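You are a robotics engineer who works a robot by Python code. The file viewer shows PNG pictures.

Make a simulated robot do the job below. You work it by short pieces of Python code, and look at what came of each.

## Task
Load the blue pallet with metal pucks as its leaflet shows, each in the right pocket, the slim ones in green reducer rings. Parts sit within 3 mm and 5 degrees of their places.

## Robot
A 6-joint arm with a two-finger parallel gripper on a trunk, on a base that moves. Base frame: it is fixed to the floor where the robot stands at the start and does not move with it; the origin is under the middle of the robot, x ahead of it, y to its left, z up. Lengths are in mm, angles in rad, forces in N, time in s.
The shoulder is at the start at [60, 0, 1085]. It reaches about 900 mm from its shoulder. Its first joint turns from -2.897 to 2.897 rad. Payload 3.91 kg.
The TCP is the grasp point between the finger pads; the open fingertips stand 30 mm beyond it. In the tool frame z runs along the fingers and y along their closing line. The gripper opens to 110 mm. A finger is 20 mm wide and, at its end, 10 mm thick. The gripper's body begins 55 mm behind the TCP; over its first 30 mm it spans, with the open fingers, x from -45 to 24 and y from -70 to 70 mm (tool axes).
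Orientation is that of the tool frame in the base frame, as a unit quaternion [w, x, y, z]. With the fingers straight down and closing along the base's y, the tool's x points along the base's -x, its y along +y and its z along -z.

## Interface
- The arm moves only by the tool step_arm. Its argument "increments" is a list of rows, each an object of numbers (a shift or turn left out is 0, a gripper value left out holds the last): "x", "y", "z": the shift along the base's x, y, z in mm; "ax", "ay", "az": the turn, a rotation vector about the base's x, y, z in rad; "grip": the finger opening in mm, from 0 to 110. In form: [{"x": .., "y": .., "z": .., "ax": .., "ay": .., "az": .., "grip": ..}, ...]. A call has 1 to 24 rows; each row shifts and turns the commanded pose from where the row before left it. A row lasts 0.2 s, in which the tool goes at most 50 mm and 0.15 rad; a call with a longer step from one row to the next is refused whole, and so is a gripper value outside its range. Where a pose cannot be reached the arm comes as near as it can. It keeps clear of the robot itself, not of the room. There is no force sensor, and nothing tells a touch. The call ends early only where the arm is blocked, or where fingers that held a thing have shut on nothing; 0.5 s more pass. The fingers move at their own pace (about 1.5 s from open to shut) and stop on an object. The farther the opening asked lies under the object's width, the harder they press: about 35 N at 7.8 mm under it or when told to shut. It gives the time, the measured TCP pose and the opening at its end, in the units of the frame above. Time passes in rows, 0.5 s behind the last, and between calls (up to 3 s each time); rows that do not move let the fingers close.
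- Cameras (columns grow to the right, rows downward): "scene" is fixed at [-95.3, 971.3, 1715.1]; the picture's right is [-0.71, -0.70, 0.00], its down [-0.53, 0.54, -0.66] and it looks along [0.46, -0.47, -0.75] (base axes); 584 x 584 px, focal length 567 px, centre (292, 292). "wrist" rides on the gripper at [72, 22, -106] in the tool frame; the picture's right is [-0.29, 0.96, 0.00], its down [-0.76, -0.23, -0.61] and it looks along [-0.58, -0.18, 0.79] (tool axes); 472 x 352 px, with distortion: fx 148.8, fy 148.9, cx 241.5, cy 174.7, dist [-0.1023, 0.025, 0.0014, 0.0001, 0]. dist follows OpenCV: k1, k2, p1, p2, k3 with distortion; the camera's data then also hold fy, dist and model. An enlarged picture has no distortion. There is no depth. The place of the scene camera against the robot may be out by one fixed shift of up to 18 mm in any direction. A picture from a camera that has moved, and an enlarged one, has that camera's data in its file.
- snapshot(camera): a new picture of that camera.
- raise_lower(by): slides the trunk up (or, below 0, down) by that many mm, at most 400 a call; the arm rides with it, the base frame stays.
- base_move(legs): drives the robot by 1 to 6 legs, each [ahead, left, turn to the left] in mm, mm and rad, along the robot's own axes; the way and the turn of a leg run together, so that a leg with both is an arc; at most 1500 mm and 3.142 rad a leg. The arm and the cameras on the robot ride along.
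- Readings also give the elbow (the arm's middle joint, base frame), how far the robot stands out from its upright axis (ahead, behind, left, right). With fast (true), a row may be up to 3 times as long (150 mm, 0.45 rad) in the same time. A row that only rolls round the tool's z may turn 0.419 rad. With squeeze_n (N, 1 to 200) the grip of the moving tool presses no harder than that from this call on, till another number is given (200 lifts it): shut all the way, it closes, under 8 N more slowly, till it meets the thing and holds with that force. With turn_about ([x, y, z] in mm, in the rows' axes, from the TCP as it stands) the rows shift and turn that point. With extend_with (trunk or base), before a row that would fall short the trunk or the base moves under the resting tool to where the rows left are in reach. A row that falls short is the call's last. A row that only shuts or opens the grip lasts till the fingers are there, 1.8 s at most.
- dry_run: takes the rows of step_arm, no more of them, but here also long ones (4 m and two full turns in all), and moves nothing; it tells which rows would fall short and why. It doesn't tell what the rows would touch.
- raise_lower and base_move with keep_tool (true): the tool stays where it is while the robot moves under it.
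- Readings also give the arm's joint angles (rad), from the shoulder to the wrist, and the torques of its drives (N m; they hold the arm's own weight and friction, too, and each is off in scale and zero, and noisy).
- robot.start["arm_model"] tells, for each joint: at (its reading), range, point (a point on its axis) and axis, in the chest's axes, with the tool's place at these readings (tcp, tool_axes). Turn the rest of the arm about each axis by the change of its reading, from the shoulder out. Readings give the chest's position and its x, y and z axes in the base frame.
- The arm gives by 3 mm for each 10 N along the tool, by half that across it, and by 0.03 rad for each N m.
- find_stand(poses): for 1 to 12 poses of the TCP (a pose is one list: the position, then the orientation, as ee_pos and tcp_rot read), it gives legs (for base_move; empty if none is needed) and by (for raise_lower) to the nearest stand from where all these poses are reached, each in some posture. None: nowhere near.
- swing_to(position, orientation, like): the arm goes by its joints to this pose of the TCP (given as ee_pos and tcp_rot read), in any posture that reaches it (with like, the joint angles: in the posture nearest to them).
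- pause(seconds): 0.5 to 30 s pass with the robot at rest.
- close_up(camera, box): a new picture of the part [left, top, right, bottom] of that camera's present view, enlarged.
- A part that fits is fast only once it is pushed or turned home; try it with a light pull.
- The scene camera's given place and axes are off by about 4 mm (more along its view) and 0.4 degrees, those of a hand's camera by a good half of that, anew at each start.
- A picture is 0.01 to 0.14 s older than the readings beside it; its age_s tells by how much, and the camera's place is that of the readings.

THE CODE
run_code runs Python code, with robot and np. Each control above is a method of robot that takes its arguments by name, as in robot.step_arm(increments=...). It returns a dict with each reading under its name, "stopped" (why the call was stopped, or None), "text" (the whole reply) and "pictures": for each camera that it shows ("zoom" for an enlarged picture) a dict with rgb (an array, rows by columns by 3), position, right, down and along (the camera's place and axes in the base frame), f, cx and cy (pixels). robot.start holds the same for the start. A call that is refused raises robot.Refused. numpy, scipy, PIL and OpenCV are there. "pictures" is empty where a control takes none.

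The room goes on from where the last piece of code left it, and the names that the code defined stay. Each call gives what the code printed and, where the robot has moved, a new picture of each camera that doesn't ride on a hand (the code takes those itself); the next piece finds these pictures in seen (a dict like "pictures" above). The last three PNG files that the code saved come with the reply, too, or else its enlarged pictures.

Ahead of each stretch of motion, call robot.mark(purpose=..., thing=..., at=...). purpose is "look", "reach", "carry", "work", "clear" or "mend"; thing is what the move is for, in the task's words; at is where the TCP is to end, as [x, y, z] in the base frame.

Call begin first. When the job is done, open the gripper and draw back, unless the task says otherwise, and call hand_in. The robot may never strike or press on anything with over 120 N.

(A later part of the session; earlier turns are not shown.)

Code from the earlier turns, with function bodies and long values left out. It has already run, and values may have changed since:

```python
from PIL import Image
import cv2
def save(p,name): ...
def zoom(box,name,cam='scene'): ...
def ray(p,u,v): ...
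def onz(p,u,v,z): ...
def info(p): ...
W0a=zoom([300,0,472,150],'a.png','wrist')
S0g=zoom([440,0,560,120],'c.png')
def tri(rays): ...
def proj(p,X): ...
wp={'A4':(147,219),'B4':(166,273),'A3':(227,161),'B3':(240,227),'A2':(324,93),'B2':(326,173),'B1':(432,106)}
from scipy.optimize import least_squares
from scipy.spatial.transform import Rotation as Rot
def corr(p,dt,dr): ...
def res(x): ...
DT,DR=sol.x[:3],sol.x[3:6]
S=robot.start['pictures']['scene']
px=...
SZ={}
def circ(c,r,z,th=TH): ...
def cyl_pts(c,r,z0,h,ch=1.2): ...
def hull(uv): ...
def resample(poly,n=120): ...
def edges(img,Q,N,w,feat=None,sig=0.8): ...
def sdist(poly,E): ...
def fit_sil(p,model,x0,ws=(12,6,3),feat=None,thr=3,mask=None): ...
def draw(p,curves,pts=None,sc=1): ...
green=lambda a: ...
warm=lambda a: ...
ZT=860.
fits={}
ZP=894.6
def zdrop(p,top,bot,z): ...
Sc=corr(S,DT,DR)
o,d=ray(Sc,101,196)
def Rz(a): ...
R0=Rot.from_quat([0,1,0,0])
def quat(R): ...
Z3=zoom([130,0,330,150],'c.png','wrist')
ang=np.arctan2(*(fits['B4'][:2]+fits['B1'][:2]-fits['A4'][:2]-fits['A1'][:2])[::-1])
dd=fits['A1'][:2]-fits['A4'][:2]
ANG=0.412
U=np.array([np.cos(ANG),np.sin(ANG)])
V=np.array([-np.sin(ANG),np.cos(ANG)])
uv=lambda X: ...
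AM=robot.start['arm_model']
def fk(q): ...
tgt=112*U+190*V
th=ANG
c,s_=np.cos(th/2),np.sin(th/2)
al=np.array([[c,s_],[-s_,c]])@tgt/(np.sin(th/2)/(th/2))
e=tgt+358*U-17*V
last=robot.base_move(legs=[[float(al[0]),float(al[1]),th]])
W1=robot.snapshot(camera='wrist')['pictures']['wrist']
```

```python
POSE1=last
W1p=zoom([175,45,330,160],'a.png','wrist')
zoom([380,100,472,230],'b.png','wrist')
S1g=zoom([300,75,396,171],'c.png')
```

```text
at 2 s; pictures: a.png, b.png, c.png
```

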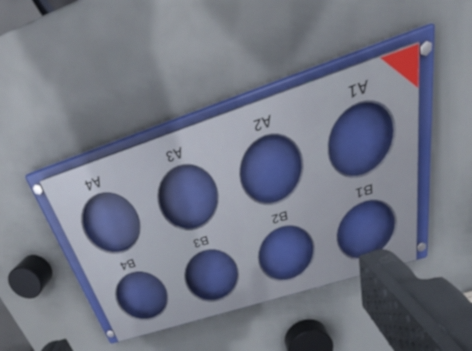

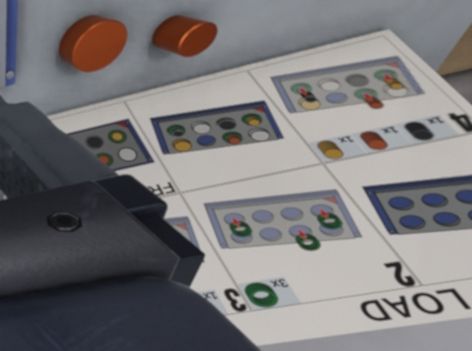

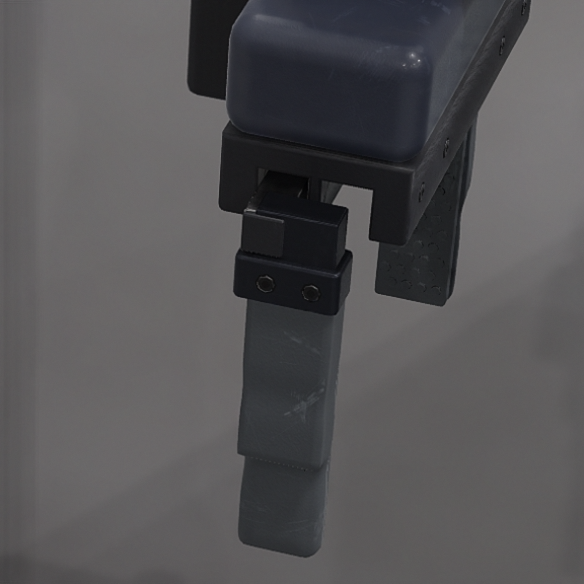

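```python
def Rof(r): q=r['tcp_rot'];return Rot.from_quat([q[1],q[2],q[3],q[0]])
def toolpt(r,X): return Rof(r).apply(X)+np.array(r['ee_pos'])
Wf1=zoom([150,140,230,200],None,'wrist');Wf2=zoom([275,110,355,170],None,'wrist')
tips=lambda s,o=110:[[10,s*o/2,30],[-10,s*o/2,30],[-10,s*o/2,0],[10,s*o/2,0]]
Image.fromarray(np.hstack([draw(Wf1,[proj(Wf1,toolpt(last,tips(-1)))],sc=2)[:600,200:800],draw(Wf2,[proj(Wf2,toolpt(last,tips(1)))],sc=2)[:600,200:800]])).save('a.png')
print(proj(Wf1,toolpt(last,tips(-1))),proj(Wf2,toolpt(last,tips(1))))
p=corr(S1g,DT,DR)
Image.fromarray(draw(p,[proj(p,toolpt(last,tips(-1))),proj(p,toolpt(last,tips(1,130)))],sc=2)).save('b.png')
for r_,p in((robot.start,W0a),(last,W1)):
    print(Rof(r_).inv().apply(p['position']-r_['ee_pos']),[np.round(Rof(r_).inv().apply(p[k]),4).tolist() for k in('right','down','along')])
```

```text
[[231.45 108.05]
 [280.38 188.72]
 [238.71 289.76]
 [177.59 203.59]] [[ 87.59 128.32]
 [ 97.28 226.73]
 [148.61 312.5 ]
 [142.08 202.49]]
[  73.08   22.28 -107.89] [[-0.2902, 0.957, -0.0003], [-0.7614, -0.2311, -0.6057], [-0.5797, -0.1755, 0.7956]]
[  72.     24.72 -107.4 ] [[-0.2888, 0.9574, 0.0016], [-0.7601, -0.2284, -0.6083], [-0.582, -0.177, 0.7937]]
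at 2 s; pictures: a.png, b.png
```

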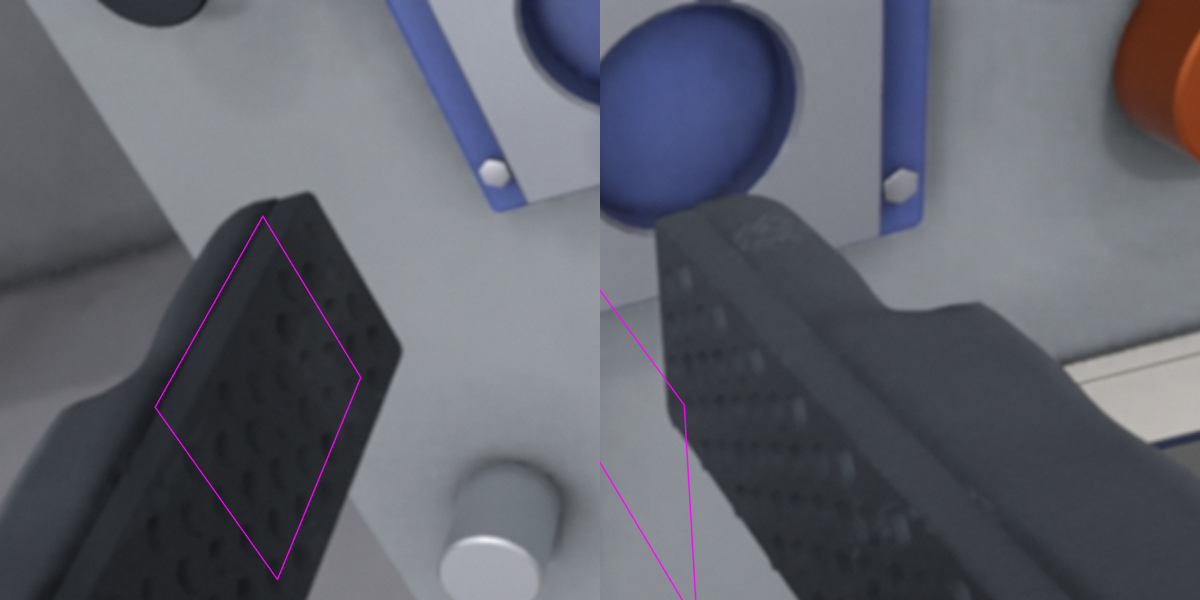

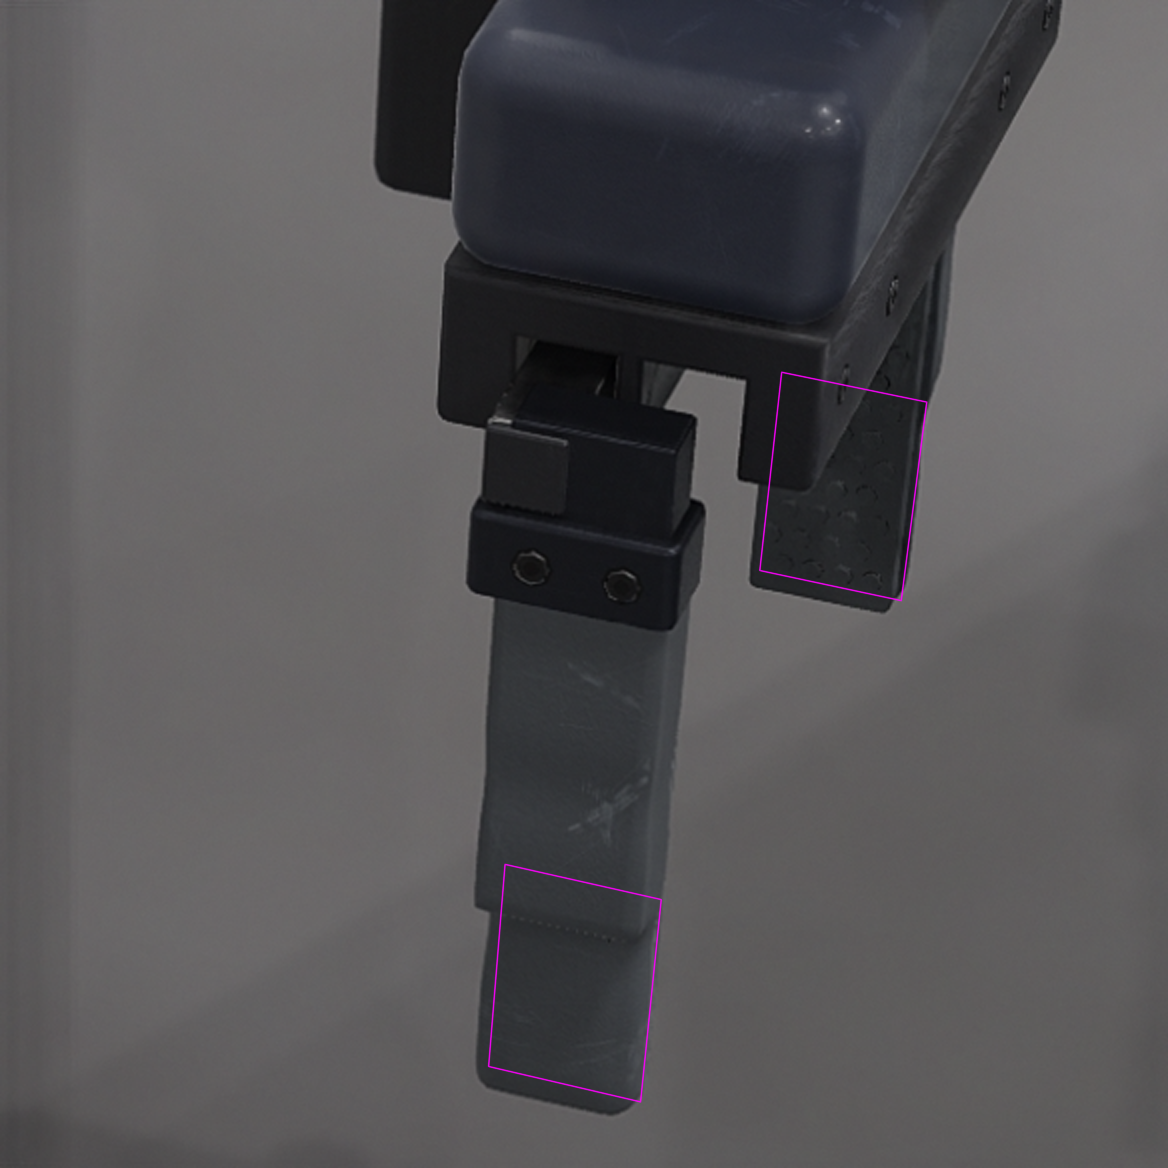

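```python
POCK=['A1','A2','A3','A4','B1','B2','B3','B4']
DIM={k:((17.75,42.) if k.endswith('S') else ((27.7,25.8) if k.startswith('ring') else (27.7,31.9))) for k in px}
def featof(k): return green if k.startswith('ring') else (warm if k[:3] in('bra','cop') else None)
# scene observations: pixel of a reference point (pocket mouth centre / cylinder mid point)
SOBS={}
for k in POCK: SOBS[k]=(SZ[k],proj(corr(SZ[k],DT,DR),[*fits[k][:2],ZP])[0])
for k in px:
    p=corr(SZ[k],DT,DR)
    if k in('alu1','alu2'):
        x,E,f=fit_sil(p,lambda x:circ(x[:2],x[2],ZT+32),[*fits[k][:2],26.5],ws=(10,5,3));print(k,x,np.median(abs(f)));fits[k]=np.r_[x[:2],27.75,32]
    SOBS[k]=(SZ[k],proj(p,[*fits[k][:2],ZT+fits[k][3]/2])[0])
PT={k:np.array([*fits[k][:2],ZP]) for k in POCK}
for k in px: PT[k]=onz(corr(SZ[k],DT,DR),*SOBS[k][1],ZP-31.8+DIM[k][1]/2)
def model_of(k,z):
    if k in POCK: return lambda x:circ(x[:2],29.72,z)
    r,h=DIM[k]
    if k in('alu1','alu2'): return lambda x:circ(x[:2],26.25,z+h/2)
    return lambda x:cyl_pts(x[:2],r,z-h/2,h)
def wrist_obs(names,fix=lambda p:p,out='a.png',ws=(14,7,4)):
    W=robot.snapshot(camera='wrist')['pictures']['wrist'];obs={};ims=[]
    for k in names:
        m=model_of(k,PT[k][2]);q=proj(fix(W),m(PT[k]));c=(q.max(0)+q.min(0))/2;sz=q.max(0)-q.min(0)
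        hh=max(30,sz[1]*0.65,sz[0]*0.65*.75);hw=hh*4/3
        c=np.clip(c,[hw,hh],[472-hw,352-hh])
        p=zoom([int(c[0]-hw),int(c[1]-hh),int(c[0]+hw),int(c[1]+hh)],None,'wrist');pf=fix(p)
        if k in POCK:
            blue=lambda a:(a[...,2]-a[...,0])/(a.sum(2)+30)*300
            # visible blue region = bore edge (far side) cut by the mouth (near side)
            x=PT[k][:2].copy()
            for w in ws:
                Q,N=resample(hull(proj(pf,circ(x,28.25,PT[k][2]-1.5))));E,st,ok=edges(p['rgb'],Q,N,w,None);E=E[ok&(st>2)]
                fn=lambda x:np.maximum(sdist(hull(proj(pf,circ(x,28.25,PT[k][2]-1.5))),E),sdist(hull(proj(pf,circ(x,29.72,PT[k][2]))),E))
                s=least_squares(fn,x,loss='cauchy',f_scale=0.7);x=s.x;f=s.fun
        else: x,E,f=fit_sil(pf,m,PT[k][:2],ws=ws,feat=featof(k),thr=2)
        inl=int((abs(f)<1.2).sum());print(k,'shift uv',uv(x-PT[k][:2]),'inl',inl,'med %.2f'%np.median(abs(f)))
        if inl>55: obs[k]=({a:b for a,b in p.items() if a!='rgb'},proj(pf,[*x,PT[k][2]])[0])
        ims.append(cv2.resize(draw(p,[hull(proj(pf,m(x)))],E),(354,264),interpolation=cv2.INTER_AREA))
    while len(ims)%4: ims.append(ims[0]*0)
    Image.fromarray(np.vstack([np.hstack(ims[i:i+4]) for i in range(0,len(ims),4)])).save(out)
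    return W,obs
W,ob=wrist_obs(POCK+['ring1','blackS','blackW','copW','copS','alu1'])
VIEWS=[dict(r=robot.start,W=W0a,obs={k:(W0a,np.array(wp[k])) for k in wp},sig=3,sc=[(S0g,[0,-55,30],[285,261.5]),(S0g,[0,65,30],[117.5,370])]),
       dict(r=last,W=W,obs=ob,sig=1,sc=[(S1g,[0,-55,30],[409.5,300]),(S1g,[0,65,30],[277,552])])]
```

```text
alu1 [182.98 610.71  26.73] 0.2422915971213513
alu2 [154.47 811.8   26.71] 0.24128579519091886
A1 shift uv [0.15 0.92] inl 54 med 1.20
A2 shift uv [0.66 0.34] inl 48 med 1.39
A3 shift uv [-0.16  1.24] inl 40 med 1.59
A4 shift uv [-0.05  0.64] inl 53 med 1.11
B1 shift uv [0.31 0.96] inl 70 med 0.73
B2 shift uv [0.37 0.88] inl 83 med 0.95
B3 shift uv [0.53 1.44] inl 67 med 0.92
B4 shift uv [0.5  1.11] inl 80 med 0.84
ring1 shift uv [ 2.01 -1.87] inl 116 med 0.47
blackS shift uv [1.5  0.33] inl 106 med 0.48
blackW shift uv [ 1.72 -1.76] inl 107 med 0.50
copW shift uv [ 1.54 -1.49] inl 105 med 0.69
copS shift uv [ 1.51 -1.64] inl 82 med 0.69
alu1 shift uv [ 0.72 -0.45] inl 68 med 0.76
at 2 s; pictures: a.png
```

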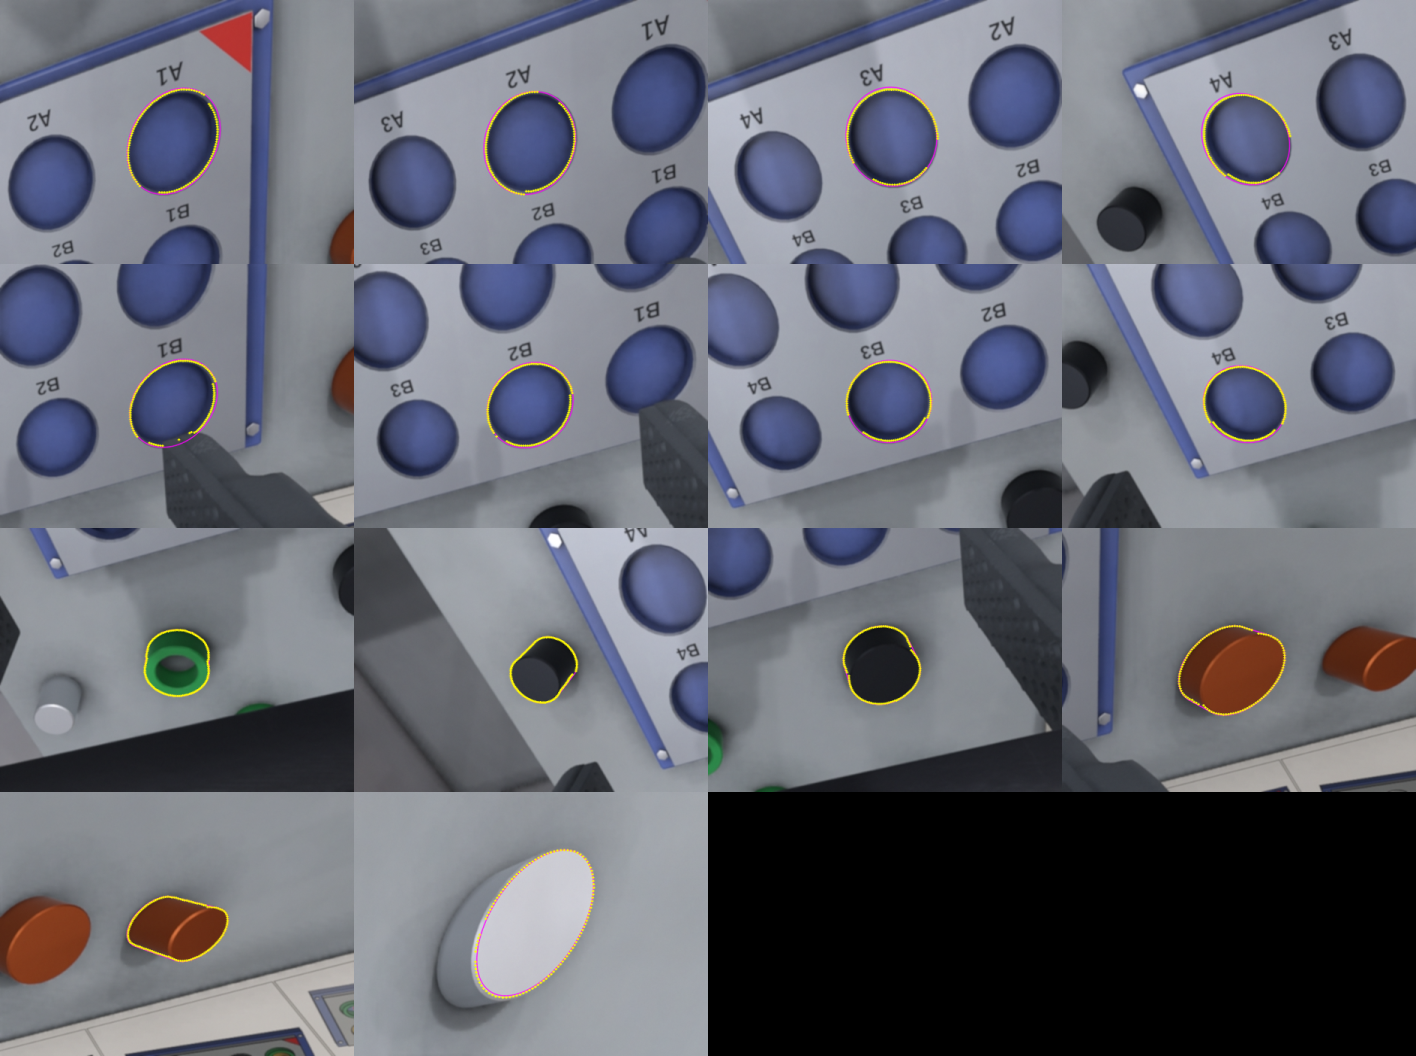

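```python
def wrist_obs(names,fix=lambda p:p,out='a.png',ws=(14,7,4)):
    W=robot.snapshot(camera='wrist')['pictures']['wrist'];obs={};ims=[]
    for k in names:
        m=model_of(k,PT[k][2]);q=proj(fix(W),m(PT[k]));c=(q.max(0)+q.min(0))/2;sz=q.max(0)-q.min(0)
        hh=max(30,sz[1]*0.65,sz[0]*0.65*.75);hw=hh*4/3
        c=np.clip(c,[hw,hh],[472-hw,352-hh])
        p=zoom([int(c[0]-hw),int(c[1]-hh),int(c[0]+hw),int(c[1]+hh)],None,'wrist');pf=fix(p)
        try:
          if k in POCK:
            x=np.r_[PT[k][:2],0]
            for w in ws:
                Q,N=resample(hull(proj(pf,circ(x,28.25,PT[k][2]-1.5))));E,st,ok=edges(p['rgb'],Q,N,w,lambda a:(a[...,2]-a[...,0])/(a.sum(2)+100)*400,sig=1.2);E=E[ok&(st>2)]
                fn=lambda x:np.maximum(sdist(hull(proj(pf,circ(x,28.25,PT[k][2]-1.5))),E),sdist(hull(proj(pf,circ(x,29.72,PT[k][2]))),E))-x[2]
                s=least_squares(fn,x,loss='cauchy',f_scale=0.7);x=s.x;f=s.fun
            x=x[:2]
          else: x,E,f=fit_sil(pf,m,PT[k][:2],ws=ws,feat=featof(k),thr=2)
        except Exception as ex: print(k,'fail',ex);continue
        inl=int((abs(f)<1.2).sum());print(k,'shift uv',uv(x-PT[k][:2]),'inl',inl,'med %.2f'%np.median(abs(f)))
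        if inl>55: obs[k]=({a:b for a,b in p.items() if a!='rgb'},proj(pf,[*x,PT[k][2]])[0])
        ims.append(cv2.resize(draw(p,[hull(proj(pf,m(x)))],E),(354,264),interpolation=cv2.INTER_AREA))
    ims.append(cv2.resize(W['rgb'],(354,264)))
    while len(ims)%4: ims.append(ims[0]*0)
    Image.fromarray(np.vstack([np.hstack(ims[i:i+4]) for i in range(0,len(ims),4)])).save(out)
    return W,obs
W,ob=wrist_obs(POCK+['ring1','blackS','blackW','copW','copS'])
VIEWS[1]['obs']=ob
FT=[(Wf1,[10,-55,30],[256,95]),(Wf1,[-10,-55,30],[301.5,175.5]),(Wf2,[10,55,30],[127.5,109]),(Wf2,[-10,55,30],[134,210])]
MC0=np.array([72.5,23.5,-107.6]);MR0=Rot.from_matrix(np.array([[-0.2895,0.9572,0.0006],[-0.7608,-0.2298,-0.607],[-0.5808,-0.1762,0.7946]]).T)
def wcam(p,T,R,mc,mr):
    q=dict(p);M=(R*mr).as_matrix();q['position']=T+R.apply(mc);q['right'],q['down'],q['along']=M.T;return q
OBJ=list(px)
def unpack(x):
    dt,dr,mc,mr=x[:3],x[3:6],MC0+x[6:9],Rot.from_rotvec(x[9:12])*MR0
    cx,cy,zp,a,pitch,zt=x[12:18];u=np.array([np.cos(a),np.sin(a)]);v=np.array([-u[1],u[0]])
    P={k:np.r_[np.array([cx,cy])+u*pitch*(0.5 if k[0]=='B' else -0.5)+v*pitch*(2.5-int(k[1])),zp] for k in POCK}
    for k in OBJ: P[k]=onz(corr(SOBS[k][0],dt,dr),*SOBS[k][1],zt+DIM[k][1]/2)
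    poses=[(np.array(v_['r']['ee_pos'])+x[18+6*i:21+6*i],Rot.from_rotvec(x[21+6*i:24+6*i])*Rof(v_['r'])) for i,v_ in enumerate(VIEWS)]
    return dt,dr,mc,mr,P,poses
def ba_res(x,rep=False):
    dt,dr,mc,mr,P,poses=unpack(x)
    r={'prior':np.r_[dt/10,dr/0.006,x[6:9]/2.5,x[9:12]/0.004]}
    r['scene']=np.concatenate([(proj(corr(SOBS[k][0],dt,dr),P[k])[0]-SOBS[k][1])/0.25 for k in POCK])
    r['tips']=np.concatenate([(proj(wcam(p,np.zeros(3),Rot.identity(),mc,mr),X)[0]-o)/2 for p,X,o in FT])
    for i,(v_,(T,R)) in enumerate(zip(VIEWS,poses)):
        r['pose%d'%i]=np.r_[x[18+6*i:21+6*i]/1.0,x[21+6*i:24+6*i]/0.002]
        if v_['obs']: r['w%d'%i]=np.concatenate([(proj(wcam(p,T,R,mc,mr),P[k])[0]-o)/v_['sig'] for k,(p,o) in v_['obs'].items()])
        if v_.get('sc'): r['s%d'%i]=np.concatenate([(proj(corr(p,dt,dr),T+R.apply(X))[0]-o)/(1.5 if X[1]<0 else 4) for p,X,o in v_['sc']])
    return r if rep else np.concatenate(list(r.values()))
def ba(verbose=False):
    global DT,DR,MC,MR,POSES,XB,ZP,ZT,P0
    x0=np.r_[DT,DR,np.zeros(6),399,385,894.6,0.412,81.7,861,np.zeros(6*len(VIEWS))]
    s=least_squares(ba_res,x0,x_scale='jac',loss='soft_l1',f_scale=2);XB=s.x
    DT,DR,MC,MR,P0,POSES=unpack(XB);ZP=XB[14];ZT=XB[17]
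    sd=np.sqrt(np.diag(np.linalg.inv(s.jac.T@s.jac)))
    print('DT',DT,'DR deg',DR*57.3,'MC',MC,'mr deg',XB[9:12]*57.3);print('pallet',XB[12:18],'yaw %.4f'%XB[15],'sd',sd[12:18])
    for i in range(len(VIEWS)): print(' view',i,XB[18+6*i:21+6*i],XB[21+6*i:24+6*i]*1000)
    for k,v in ba_res(XB,True).items(): print(' ',k,v if verbose else '%.2f'%np.sqrt(np.mean(v**2)),end='\n' if verbose else ';')
    print()
ba(True);PT.update(P0)
for k in PT: print(k,PT[k],uv(PT[k]))
```

```text
A1 shift uv [0.82 1.05] inl 120 med 0.19
A2 shift uv [0.73 1.28] inl 120 med 0.21
A3 shift uv [0.63 1.69] inl 115 med 0.26
A4 shift uv [0.7  2.19] inl 112 med 0.24
B1 shift uv [0.88 0.82] inl 104 med 0.19
B2 shift uv [0.81 0.69] inl 120 med 0.19
B3 shift uv [0.76 0.89] inl 120 med 0.13
B4 shift uv [0.85 1.43] inl 120 med 0.22
ring1 shift uv [ 1.98 -1.86] inl 115 med 0.29
blackS shift uv [1.5  0.33] inl 107 med 0.49
blackW shift uv [ 1.72 -1.75] inl 107 med 0.50
copW shift uv [ 1.5  -1.49] inl 109 med 0.70
copS shift uv [ 1.49 -1.67] inl 90 med 0.67
DT [ -8.96  -7.02 -10.44] DR deg [ 0.17 -0.21 -0.02] MC [  69.98   18.39 -106.65] mr deg [ 0.12 -0.05  0.05]
pallet [403.75 380.55 894.22   0.41  81.53 860.31] yaw 0.4094 sd [1.18 1.15 2.13 0.   0.38 2.49]
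 view 0 [-0.01  0.31 -0.02] [ 1.36 -0.67 -0.81]
 view 1 [ 0.09 -0.24  0.11] [-1.28  0.22  0.52]
  prior [-0.9  -0.7  -1.04  0.49 -0.61 -0.05 -1.01 -2.04  0.38  0.52 -0.21  0.21]
  scene [-0.23  0.1  -0.33  0.31  0.05  0.29 -0.34  0.01  0.42 -0.09  0.45  0.05  0.26  0.14  0.09 -0.51]
  tips [ 0.19 -0.85  1.52  0.42 -0.71 -0.3  -0.44  0.15]
  pose0 [-0.01  0.31 -0.02  0.68 -0.33 -0.4 ]
  w0 [ 0.44 -0.05  0.18  0.17  0.34  0.54 -0.1   0.26  0.3   0.41  0.29  0.09  0.17  0.42]
  s0 [-0.03 -0.42 -0.57  0.26]
  pose1 [ 0.09 -0.24  0.11 -0.64  0.11  0.26]
  w1 [ 0.65 -0.07  0.38  0.24 -0.13  0.59 -0.72  0.71  0.12  0.27  0.37  0.26  0.13  0.41 -0.81  0.54 -0.51 -0.52 -0.43 -0.76 -0.37 -0.33 -0.01 -0.48  0.31 -0.48]
  s1 [ 0.3  -0.69 -0.25 -0.22]

A1 [317.67 476.51 894.22] [481.9  309.43]
A2 [350.12 401.72 894.22] [481.69 227.9 ]
A3 [382.58 326.92 894.22] [481.48 146.36]
A4 [415.04 252.13 894.22] [481.27  64.83]
B1 [392.46 508.96 894.22] [563.43 309.22]
B2 [424.92 434.17 894.22] [563.22 227.68]
B3 [457.37 359.38 894.22] [563.01 146.15]
B4 [489.83 284.58 894.22] [562.8   64.62]
ring1 [641.72 348.15 873.21] [727.44  62.05]
ring2 [717.06 434.94 873.21] [831.23 111.41]
ring3 [680.39 570.83 873.21] [852.04 250.61]
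brassW [801.28 349.94 876.26] [874.36  -0.21]
brassS [810.27 451.54 881.31] [923.28  89.29]
aluS [695.41 244.61 881.31] [735.17 -54.33]
blackS [485.02 159.53 881.31] [508.32 -48.05]
blackW [537.88 492.74 876.26] [690.18 236.12]
copW [361.25 658.55 876.26] [594.73 458.78]
copS [340.8  751.69 881.31] [613.29 552.32]
alu1 [187.68 606.4  876.26] [414.81 480.51]
alu2 [159.54 806.7  876.26] [469.22 675.31]
at 2 s; pictures: a.png
```

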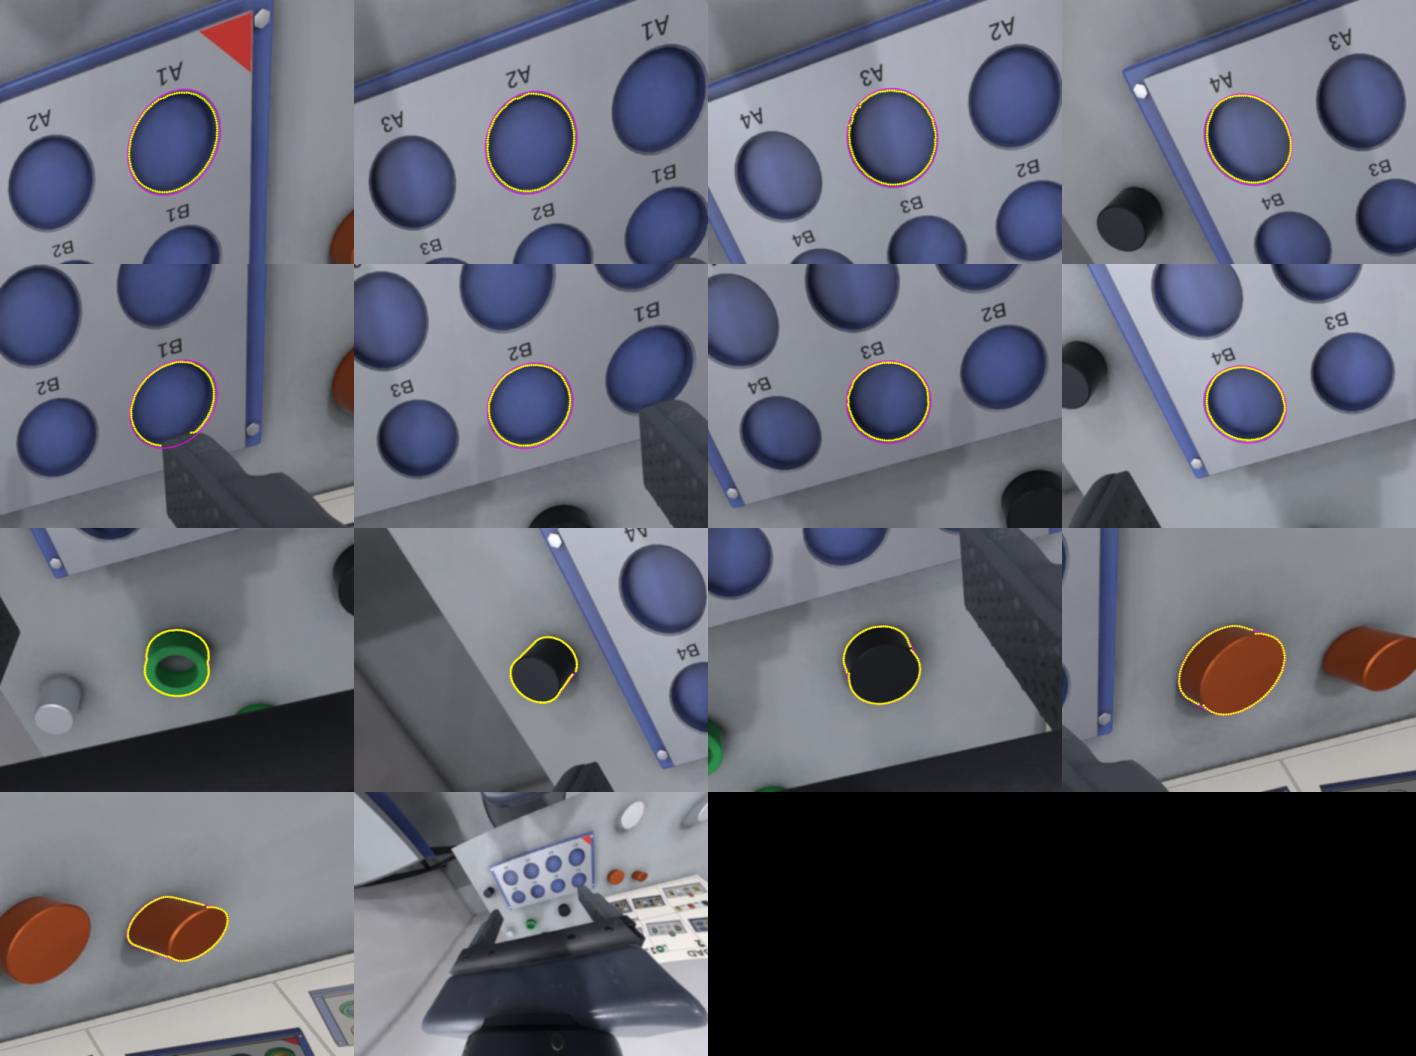

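```python
CMD=dict(p=POSES[1][0].copy(),R=Rz(0.408)*R0)
def tool(yaw=ANG,tilt=0.): return Rz(yaw)*Rot.from_rotvec([0,-tilt,0])*R0
def path(way,R1=None,vmax=46,acc=16,blend=35,vend=None,rspan=(0.05,0.85),p0=None,Ra=None):
    P=[np.array(CMD['p'] if p0 is None else p0,float)]+[np.array(w,float) for w in way]
    pts=[P[0]]
    for i in range(1,len(P)-1):
        a,b=P[i-1]-P[i],P[i+1]-P[i];la,lb=np.linalg.norm(a),np.linalg.norm(b)
        da=min(blend,la*(0.6 if i==1 else .5));db=min(blend,lb*(0.6 if i==len(P)-2 else .5))
        for t in np.linspace(0,1,12): pts.append((1-t)**2*(P[i]+a/la*da)+2*t*(1-t)*P[i]+t*t*(P[i]+b/lb*db))
    pts=np.array(pts+[P[-1]]);L=np.r_[0,np.cumsum(np.linalg.norm(np.diff(pts,axis=0),axis=1))]
    Ra=CMD['R'] if Ra is None else Ra;R1=Ra if R1 is None else R1;rv=(R1*Ra.inv()).as_rotvec()
    n=1
    while True:
        i=np.arange(n);v=np.minimum(vmax,np.minimum(acc*(i+.6),(vend or acc*.5)+acc*(n-1-i)))
        s=np.cumsum(v)/v.sum();f=np.clip((s-rspan[0])/(rspan[1]-rspan[0]),0,1);f=f*f*(3-2*f)
        if v.sum()>=L[-1] and np.diff(np.r_[0,f]).max()*np.linalg.norm(rv)<0.145: break
        n+=1
    Q=np.stack([np.interp(s*L[-1],L,pts[:,j]) for j in range(3)],1)
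    return [(q,Rot.from_rotvec(rv*g)*Ra,None) for q,g in zip(Q,f)]
def rows_of(seq):
    rows=[];p,R=CMD['p'],CMD['R']
    for q,Rn,g in seq:
        d=q-p;a=(Rn*R.inv()).as_rotvec()
        row={k:round(float(v),4) for k,v in zip(('x','y','z','ax','ay','az'),np.r_[d,a]) if abs(v)>5e-5}
        if g is not None: row['grip']=float(g)
        rows.append(row or {'x':0.});p,R=q,Rn
    return rows
def grip_at(seq,i,g): seq[i]=(seq[i][0],seq[i][1],g);return seq
LOG=[]
def go(seq,**kw):
    global last
    rows=rows_of(seq);assert len(rows)<=24,len(rows)
    d=robot.dry_run(increments=rows)
    assert 'every row is in reach' in d['text'],d['text']
    last=robot.step_arm(increments=rows,**kw)
    CMD['p'],CMD['R']=seq[-1][0].copy(),seq[-1][1]
    e=np.array(last['ee_pos'])-CMD['p'];LOG.append((CMD['p'].copy(),CMD['R'],{k:v for k,v in last.items() if k!='pictures'}))
    print('t',last['time'],'rows',len(rows),'cmd',CMD['p'],'read-cmd uvz',np.r_[uv(e),e[2]],'rot mrad',(Rof(last)*CMD['R'].inv()).as_rotvec()*1000,'open',last['opening'],'stop',last['stopped'])
    print('   q',last['joint angles'],'tq',last['joint torques'],'chest',last['chest position'])
    assert last['stopped'] is None,last['text']
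    return last
def fixer(r,T=None,R=None):
    T=np.array(r['ee_pos']) if T is None else T;R=Rof(r) if R is None else R
    return lambda p:wcam(p,T,R,MC,MR)
def szoom(X,half=48):
    u,v=proj(corr(S,DT,DR),X)[0];u,v=int(u),int(v)
    return zoom([u-half,v-half,u+half,v+half],None)
L3=lambda X:[round(float(a),1) for a in X]
g=np.r_[PT['ring1'][:2],ZT+47]
robot.mark(purpose='reach',thing='green reducer ring',at=L3(g))
go(grip_at(path([g+[0,0,90],g+[0,0,30]],tool()),0,76))
W,ob=wrist_obs(['ring1','ring2','blackW','B4','B3','ring3'],fixer(last),ws=(20,9,4))
Sg=szoom(CMD['p']-[0,0,25]);p=corr(Sg,DT,DR);o=last['opening']
Image.fromarray(draw(p,[proj(p,toolpt(last,tips(-1,o))),proj(p,toolpt(last,tips(1,o+20)))],sc=2)).save('b.png')
```

```text
t 5.4 rows 12 cmd [641.72 348.15 937.31] read-cmd uvz [0.77 0.81 2.79] rot mrad [ 0.    0.   -5.05] open 75.8 stop None
   q [0.216, 0.956, 0.0, 1.068, -0.002, 1.117, -0.215] tq [-0.04, -21.37, -0.07, -6.55, 0.02, 0.02, 0.06] chest [29.0, 218.7, 1084.0]
numpy/_core/fromnumeric.py:3860: RuntimeWarning: Mean of empty slice.
  return _methods._mean(a, axis=axis, dtype=dtype,
numpy/_core/_methods.py:144: RuntimeWarning: invalid value encountered in scalar divide
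  ret = ret.dtype.type(ret / rcount)
ring1 shift uv [0. 0.] inl 0 med nan
ring2 shift uv [1.27 0.79] inl 26 med 0.02
blackW shift uv [1.37 0.82] inl 103 med 0.25
Traceback (most recent call last):
  File "code16", line 53, in <module>
    W,ob=wrist_obs(['ring1','ring2','blackW','B4','B3','ring3'],fixer(last),ws=(20,9,4))
         ~~~~~~~~~^^^^^^^^^^^^^^^^^^^^^^^^^^^^^^^^^^^^^^^^^^^^^^^^^^^^^^^^^^^^^^^^^^^^^^
  File "code15", line 8, in wrist_obs
    p=zoom([int(c[0]-hw),int(c[1]-hh),int(c[0]+hw),int(c[1]+hh)],None,'wrist');pf=fix(p)
  File "code2", line 3, in zoom
    r=robot.close_up(camera=cam,box=box); p=r['pictures']['zoom'];
Refused: -3417 is not a number from 0 to 472
at 5 s; pictures: scene, 084_zoom.png, 085_zoom.png, 086_zoom.png
```

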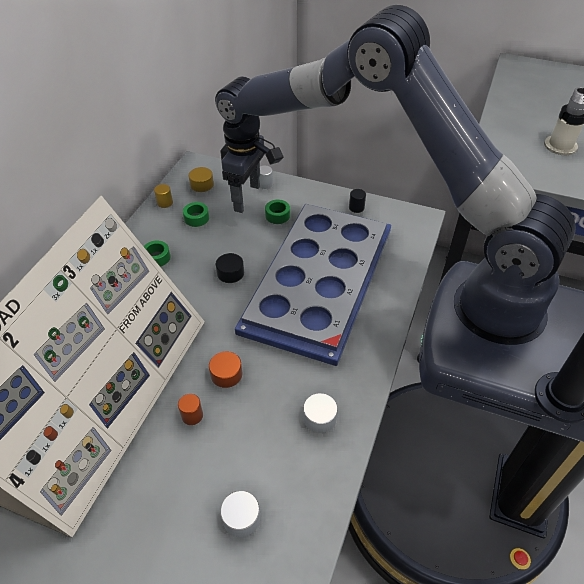

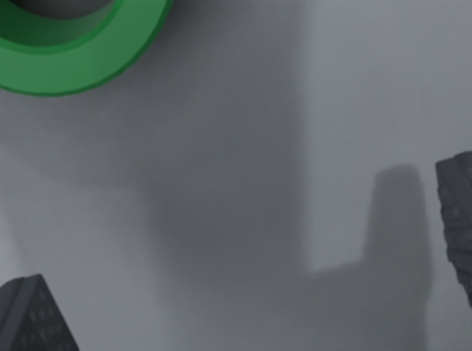

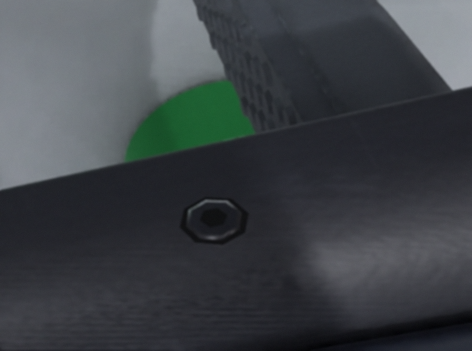

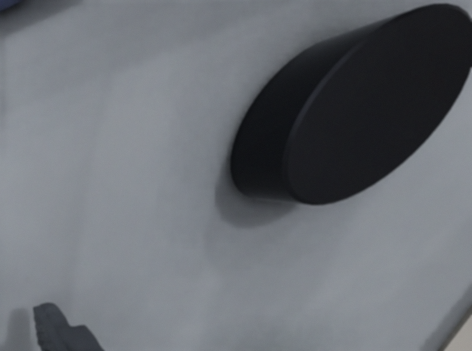

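```python
def scene_fit(k,X=None,ws=(10,5,3),mask=None,dim=None):
    X=PT[k] if X is None else X
    z=szoom(X);p=corr(z,DT,DR);m=model_of(k,X[2])
    x,E,f=fit_sil(p,m,X[:2],ws=ws,feat=featof(k),thr=2,mask=mask)
    inl=int((abs(f)<0.8).sum())
    return np.r_[x,X[2]],inl,z,draw(p,[hull(proj(p,m(x)))],E)[132:452,132:452]
def mosaic(ims,name,n=4):
    ims=list(ims)
    while len(ims)%n: ims.append(ims[0]*0)
    Image.fromarray(np.vstack([np.hstack(ims[i:i+n]) for i in range(0,len(ims),n)])).save(name)
old=PT['ring1'].copy()
PT['ring1']=onz(corr(S,DT,DR),278,211,old[2])
ims=[]
for k in OBJ+['A1','A4','B1','B4']:
    X,inl,z,im=scene_fit(k,ws=(4,3,2) if k in POCK else (10,5,3));ims.append(im);print(k,uv(X-PT[k]),inl)
    if k=='ring1': NEW=(X,z)
mosaic(ims,'a.png');print(NEW[0],uv(NEW[0]),uv(NEW[0]-old))
Sg=szoom(CMD['p']-[0,0,25]);p=corr(Sg,DT,DR);o=last['opening']
Image.fromarray(draw(p,[proj(p,toolpt(last,tips(-1,o))),proj(p,toolpt(last,tips(1,o+20)))],sc=2)).save('b.png')
W=robot.snapshot(camera='wrist')['pictures']['wrist'];save(W,'c.png')
print(Rof(last).inv().apply(W['position']-last['ee_pos']))
```

```text
ring1 [-0.18  2.68] 120
ring2 [0.02 0.03] 119
ring3 [0.08 0.04] 72
brassW [0.04 0.05] 117
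brassS [0.02 0.02] 119
aluS [-0.06 -0.05] 72
blackS [0.06 0.03] 120
blackW [0.03 0.01] 114
copW [0.06 0.  ] 102
copS [ 0.09 -0.02] 114
alu1 [0.3  0.27] 45
alu2 [-0.06  0.44] 42
A1 [-0.   -0.04] 120
A4 [ 0.02 -0.  ] 117
B1 [ 0.04 -0.01] 117
B4 [-0.01  0.07] 117
[593.89 303.17 873.21] [665.6   39.98] [-61.84 -22.07]
[  71.42   22.51 -105.1 ]
at 5 s; pictures: a.png, b.png, c.png
```

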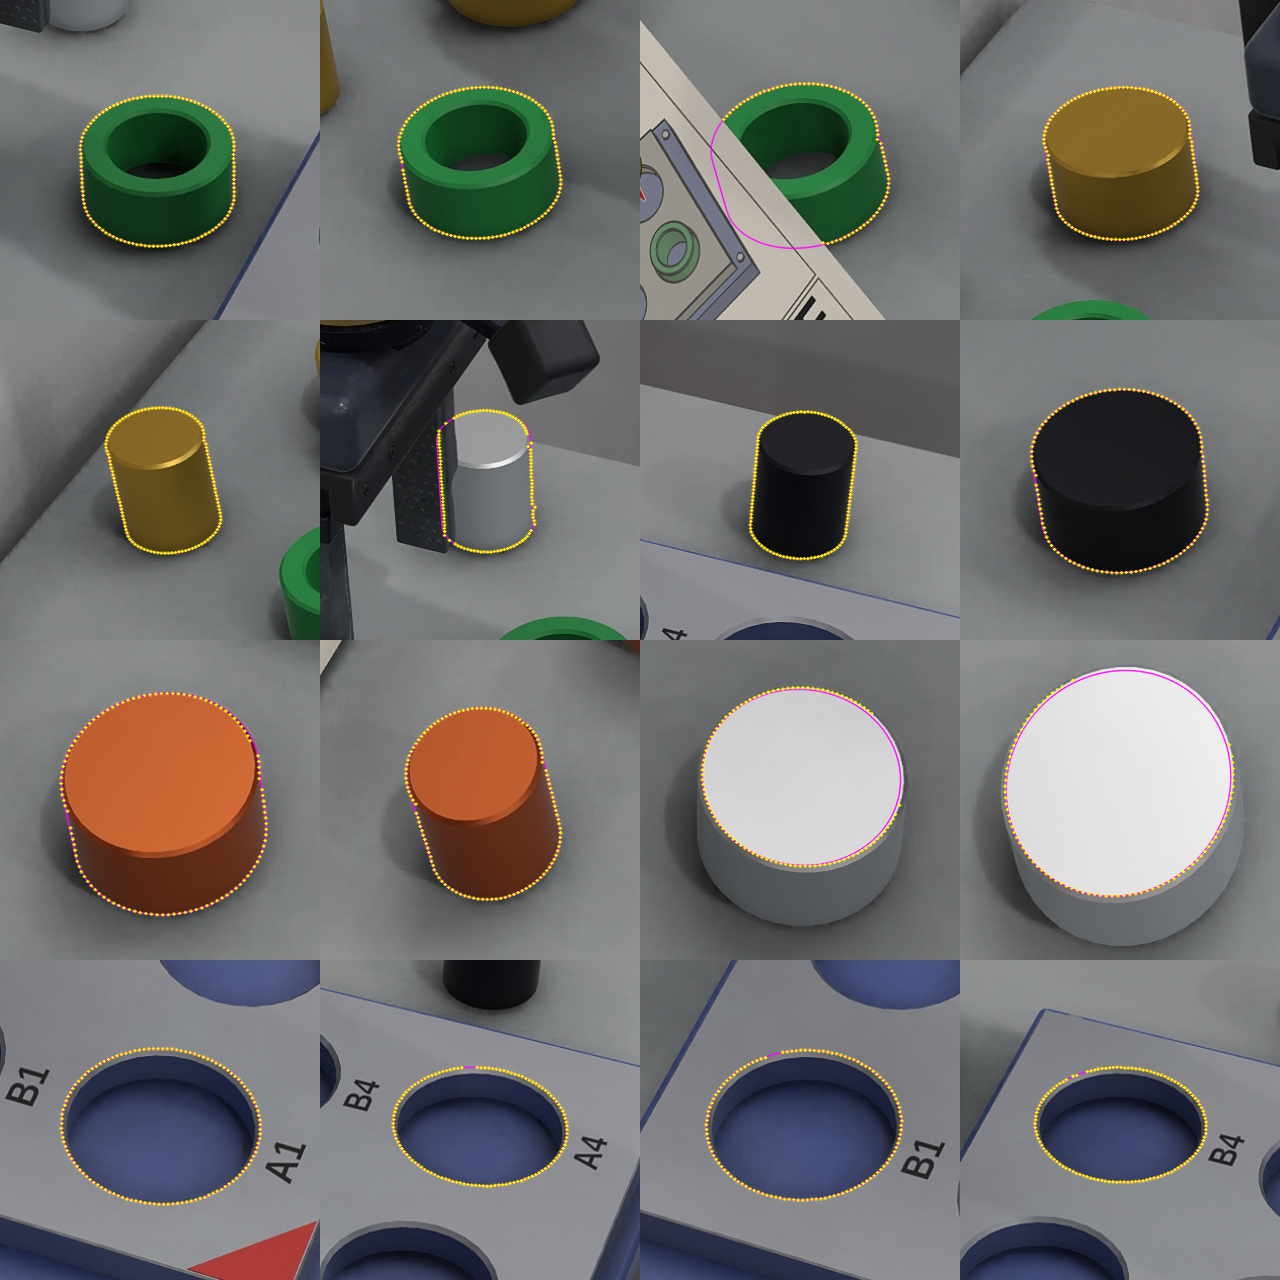

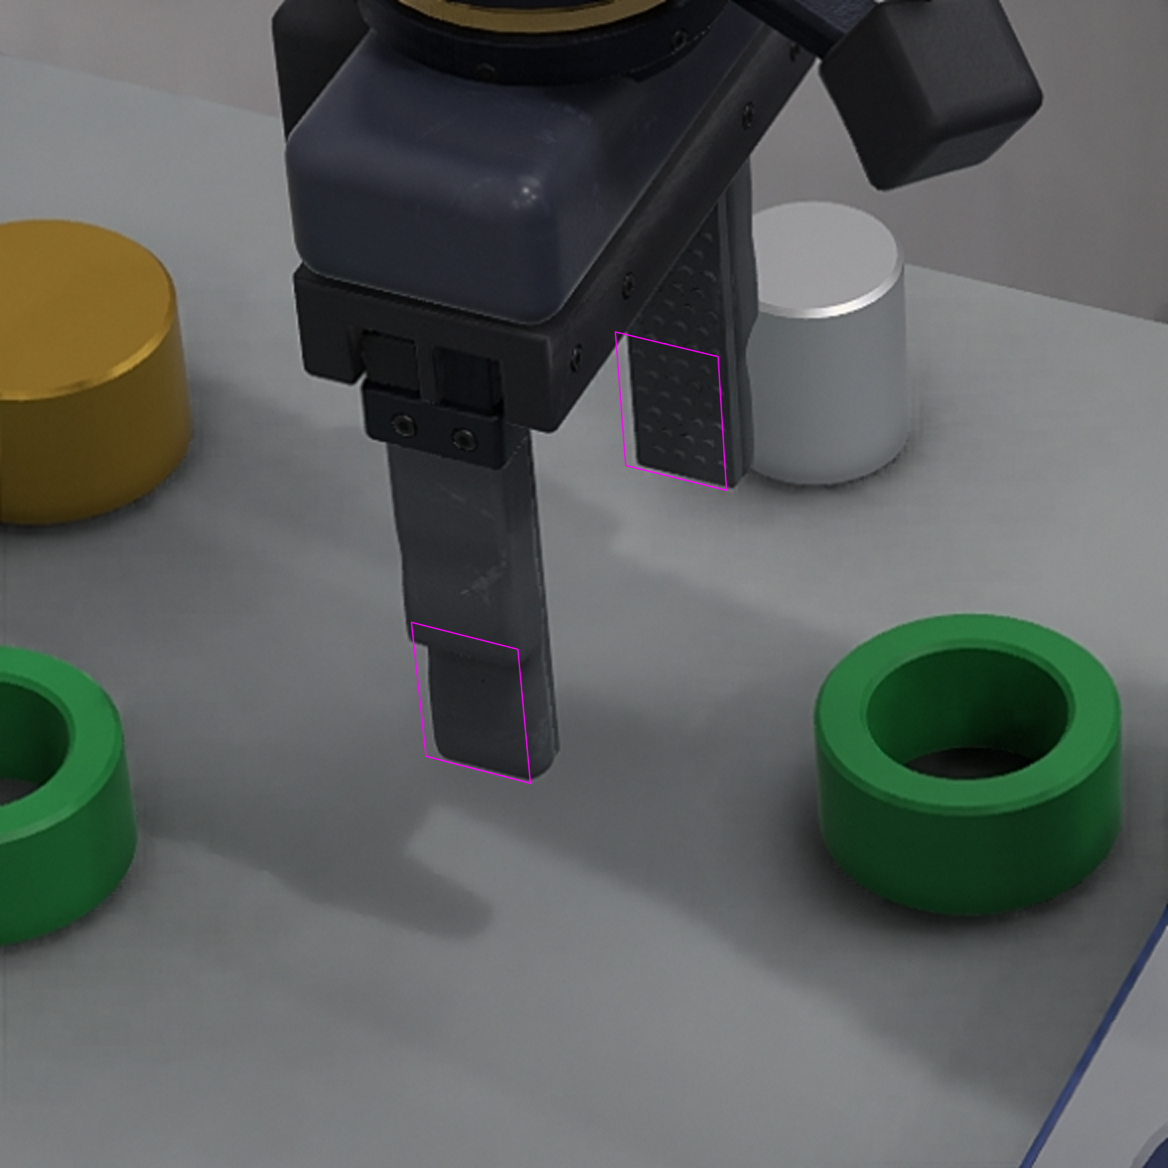

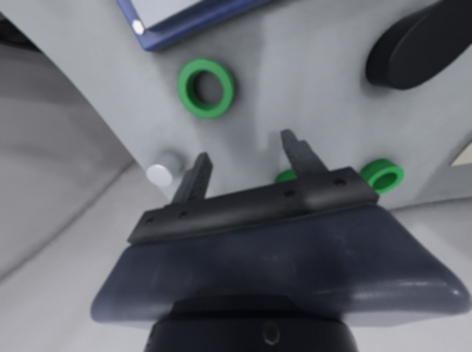

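```python
import warnings;warnings.filterwarnings('ignore')
def add_obj(k,like,X,z):
    DIM[k]=DIM[like];SOBS[k]=(z,proj(corr(z,DT,DR),X)[0]);PT[k]=X
    if k not in OBJ: OBJ.append(k)
add_obj('ring1b','ring1',*NEW);PT['ring1']=old
def model_of(k,z):
    if k in POCK: return lambda x:circ(x[:2],29.68,z)
    r,h=DIM[k]
    if k[:4] in('alu1','alu2'): return lambda x:circ(x[:2],26.62,z+h/2)
    return lambda x:cyl_pts(x[:2],r,z-h/2,h)
W,ob=wrist_obs(['ring1b','blackW','ring3'],fixer(last),ws=(20,9,4))
o=last['opening']
VIEWS.append(dict(r=last,W=W,obs=ob,sig=1,sc=[(Sg,[0,-o/2,30],[(637+729)/4,(464+489)/4])]))
ba(True);PT.update(P0);print(POSES[-1][0],CMD['p'],uv(POSES[-1][0]-CMD['p']),PT['ring1b'])
```

```text
ring1b shift uv [1.39 0.84] inl 109 med 0.13
blackW shift uv [1.38 0.83] inl 103 med 0.25
ring3 shift uv [1.83 1.42] inl 88 med 0.26
DT [-9.74 -5.76 -9.44] DR deg [ 0.17 -0.2   0.01] MC [  69.95   18.38 -106.79] mr deg [ 0.13 -0.    0.04]
pallet [403.95 381.14 893.82   0.41  81.66 859.92] yaw 0.4099 sd [0.74 0.82 1.06 0.   0.21 1.15]
 view 0 [0.21 0.36 0.1 ] [ 1.42 -0.78 -0.86]
 view 1 [0.26 0.22 0.25] [-0.67 -0.23  0.91]
 view 2 [-0.38 -0.54 -0.27] [-0.9   0.66 -0.11]
  prior [-0.97 -0.58 -0.94  0.5  -0.59  0.03 -1.02 -2.05  0.32  0.55 -0.01  0.2 ]
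  scene [-0.26  0.15 -0.37  0.35  0.01  0.32 -0.38  0.    0.48 -0.1   0.5   0.04  0.29  0.11  0.12 -0.58]
  tips [ 0.39 -0.82  1.68  0.44 -0.73 -0.17 -0.45  0.26]
  pose0 [ 0.21  0.36  0.1   0.71 -0.39 -0.43]
  w0 [ 0.45  0.    0.21  0.21  0.34  0.58 -0.07  0.29  0.3   0.44  0.32  0.11  0.2   0.42]
  s0 [ 0.04 -0.34 -0.52  0.24]
  pose1 [ 0.26  0.22  0.25 -0.34 -0.11  0.46]
  w1 [ 0.66 -0.07  0.39  0.24 -0.13  0.6  -0.74  0.73  0.12  0.27  0.38  0.28  0.14  0.44 -0.82  0.59 -0.43 -0.44 -0.45 -0.73 -0.28 -0.3   0.04 -0.49  0.31 -0.49]
  s1 [ 0.3  -0.72 -0.2  -0.36]
  pose2 [-0.38 -0.54 -0.27 -0.45  0.33 -0.06]
  w2 [-0.12 -0.11  0.27 -0.2  -0.37 -0.09]
  s2 [0.53 0.07]

[641.72 348.66 939.83] [641.72 348.15 937.31] [0.2  0.47] [594.34 303.74 872.82]
at 5 s; pictures: a.png
```

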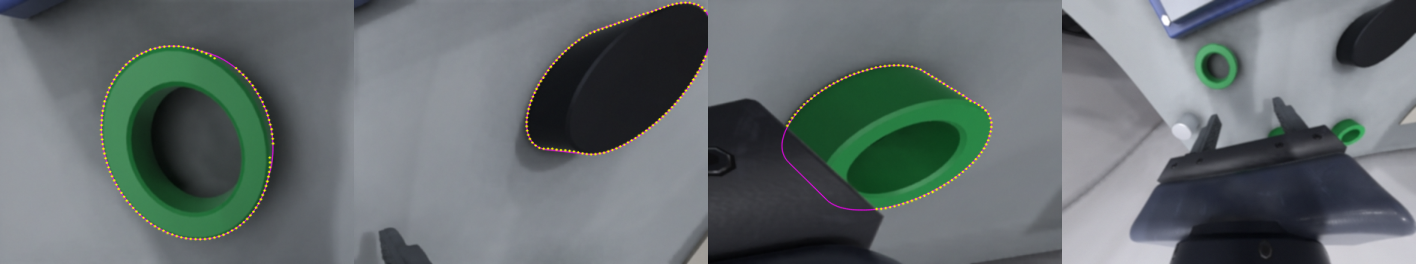

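```python
CMD['p']=POSES[-1][0].copy();CMD['R']=tool(0.408);YAW=0.408
def locate(names,out='a.png',ws=(16,8,4),r=None):
    """true tool pose from the wrist camera against the mapped scene"""
    r=last if r is None else r
    T0=(CMD['p']+np.array(r['ee_pos']))/2;Ra=Rot.concatenate([CMD['R'],Rof(r)]).mean()
    W=robot.snapshot(camera='wrist')['pictures']['wrist'];f=fixer(r,T0,Ra);vis=[]
    for k in names:
        X=model_of(k,PT[k][2])(PT[k]);pw=f(W);D=X-pw['position']
        if (D@pw['along']/np.linalg.norm(D,axis=1)).min()<0.42: continue
        q=proj(pw,X);ins=((q>0)&(q<[472,352])).all(1).mean();sz=q.max(0)-q.min(0)
        if ins>0.7 and sz[1]<260 and sz[0]<350: vis.append(k)
    W,ob=wrist_obs(vis,f,out,ws)
    def rs(x):
        T,R=T0+x[:3],Rot.from_rotvec(x[3:])*Ra
        return np.concatenate([x[:3]/1.5,x[3:]/0.002]+[(proj(wcam(p,T,R,MC,MR),PT[k])[0]-o)/0.6 for k,(p,o) in ob.items()])
    s=least_squares(rs,np.zeros(6),x_scale='jac',loss='soft_l1',f_scale=2);T,R=T0+s.x[:3],Rot.from_rotvec(s.x[3:])*Ra
    e=T-CMD['p'];print('seen-cmd uvz',np.r_[uv(e),e[2]],'rot',(R*CMD['R'].inv()).as_rotvec()*1000,'res',s.fun[6:])
    return T,R,W,ob
g=np.r_[PT['ring1b'][:2],ZT+46.5]
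robot.mark(purpose='reach',thing='green reducer ring',at=L3(g))
go(path([g+[0,0,27],g],blend=18,acc=12))
T,R,W,ob=locate(['ring1b','blackW','ring3','aluS'])
print('ring in tool',R.inv().apply(PT['ring1b']-T))
X,inl,z,im=scene_fit('ring1b');print(uv(X-PT['ring1b']),inl);save(z,'b.png')
```

```text
t 7.1 rows 6 cmd [594.34 303.74 906.42] read-cmd uvz [-0.02  0.29 -1.32] rot mrad [-2.36  1.55 -1.05] open 75.8 stop None
   q [0.284, 0.892, 0.0, 1.325, -0.002, 0.923, -0.284] tq [0.25, -18.9, -0.08, -5.77, 0.02, -0.12, 0.05] chest [28.9, 218.6, 1084.0]
ring1b shift uv [ 0.63 -0.08] inl 115 med 0.49
blackW shift uv [0.8  0.28] inl 73 med 0.02
ring3 shift uv [1.6  1.09] inl 72 med 0.24
aluS shift uv [3.37 0.3 ] inl 23 med 1.49
seen-cmd uvz [-0.6   0.25 -0.7 ] rot [-2.89  2.21 -1.55] res [ 0.16  0.26  0.58 -0.66 -0.64  0.06]
ring in tool [-0.7  -0.18 32.9 ]
[-0.08 -0.1 ] 70
at 7 s; pictures: scene, a.png, b.png
```

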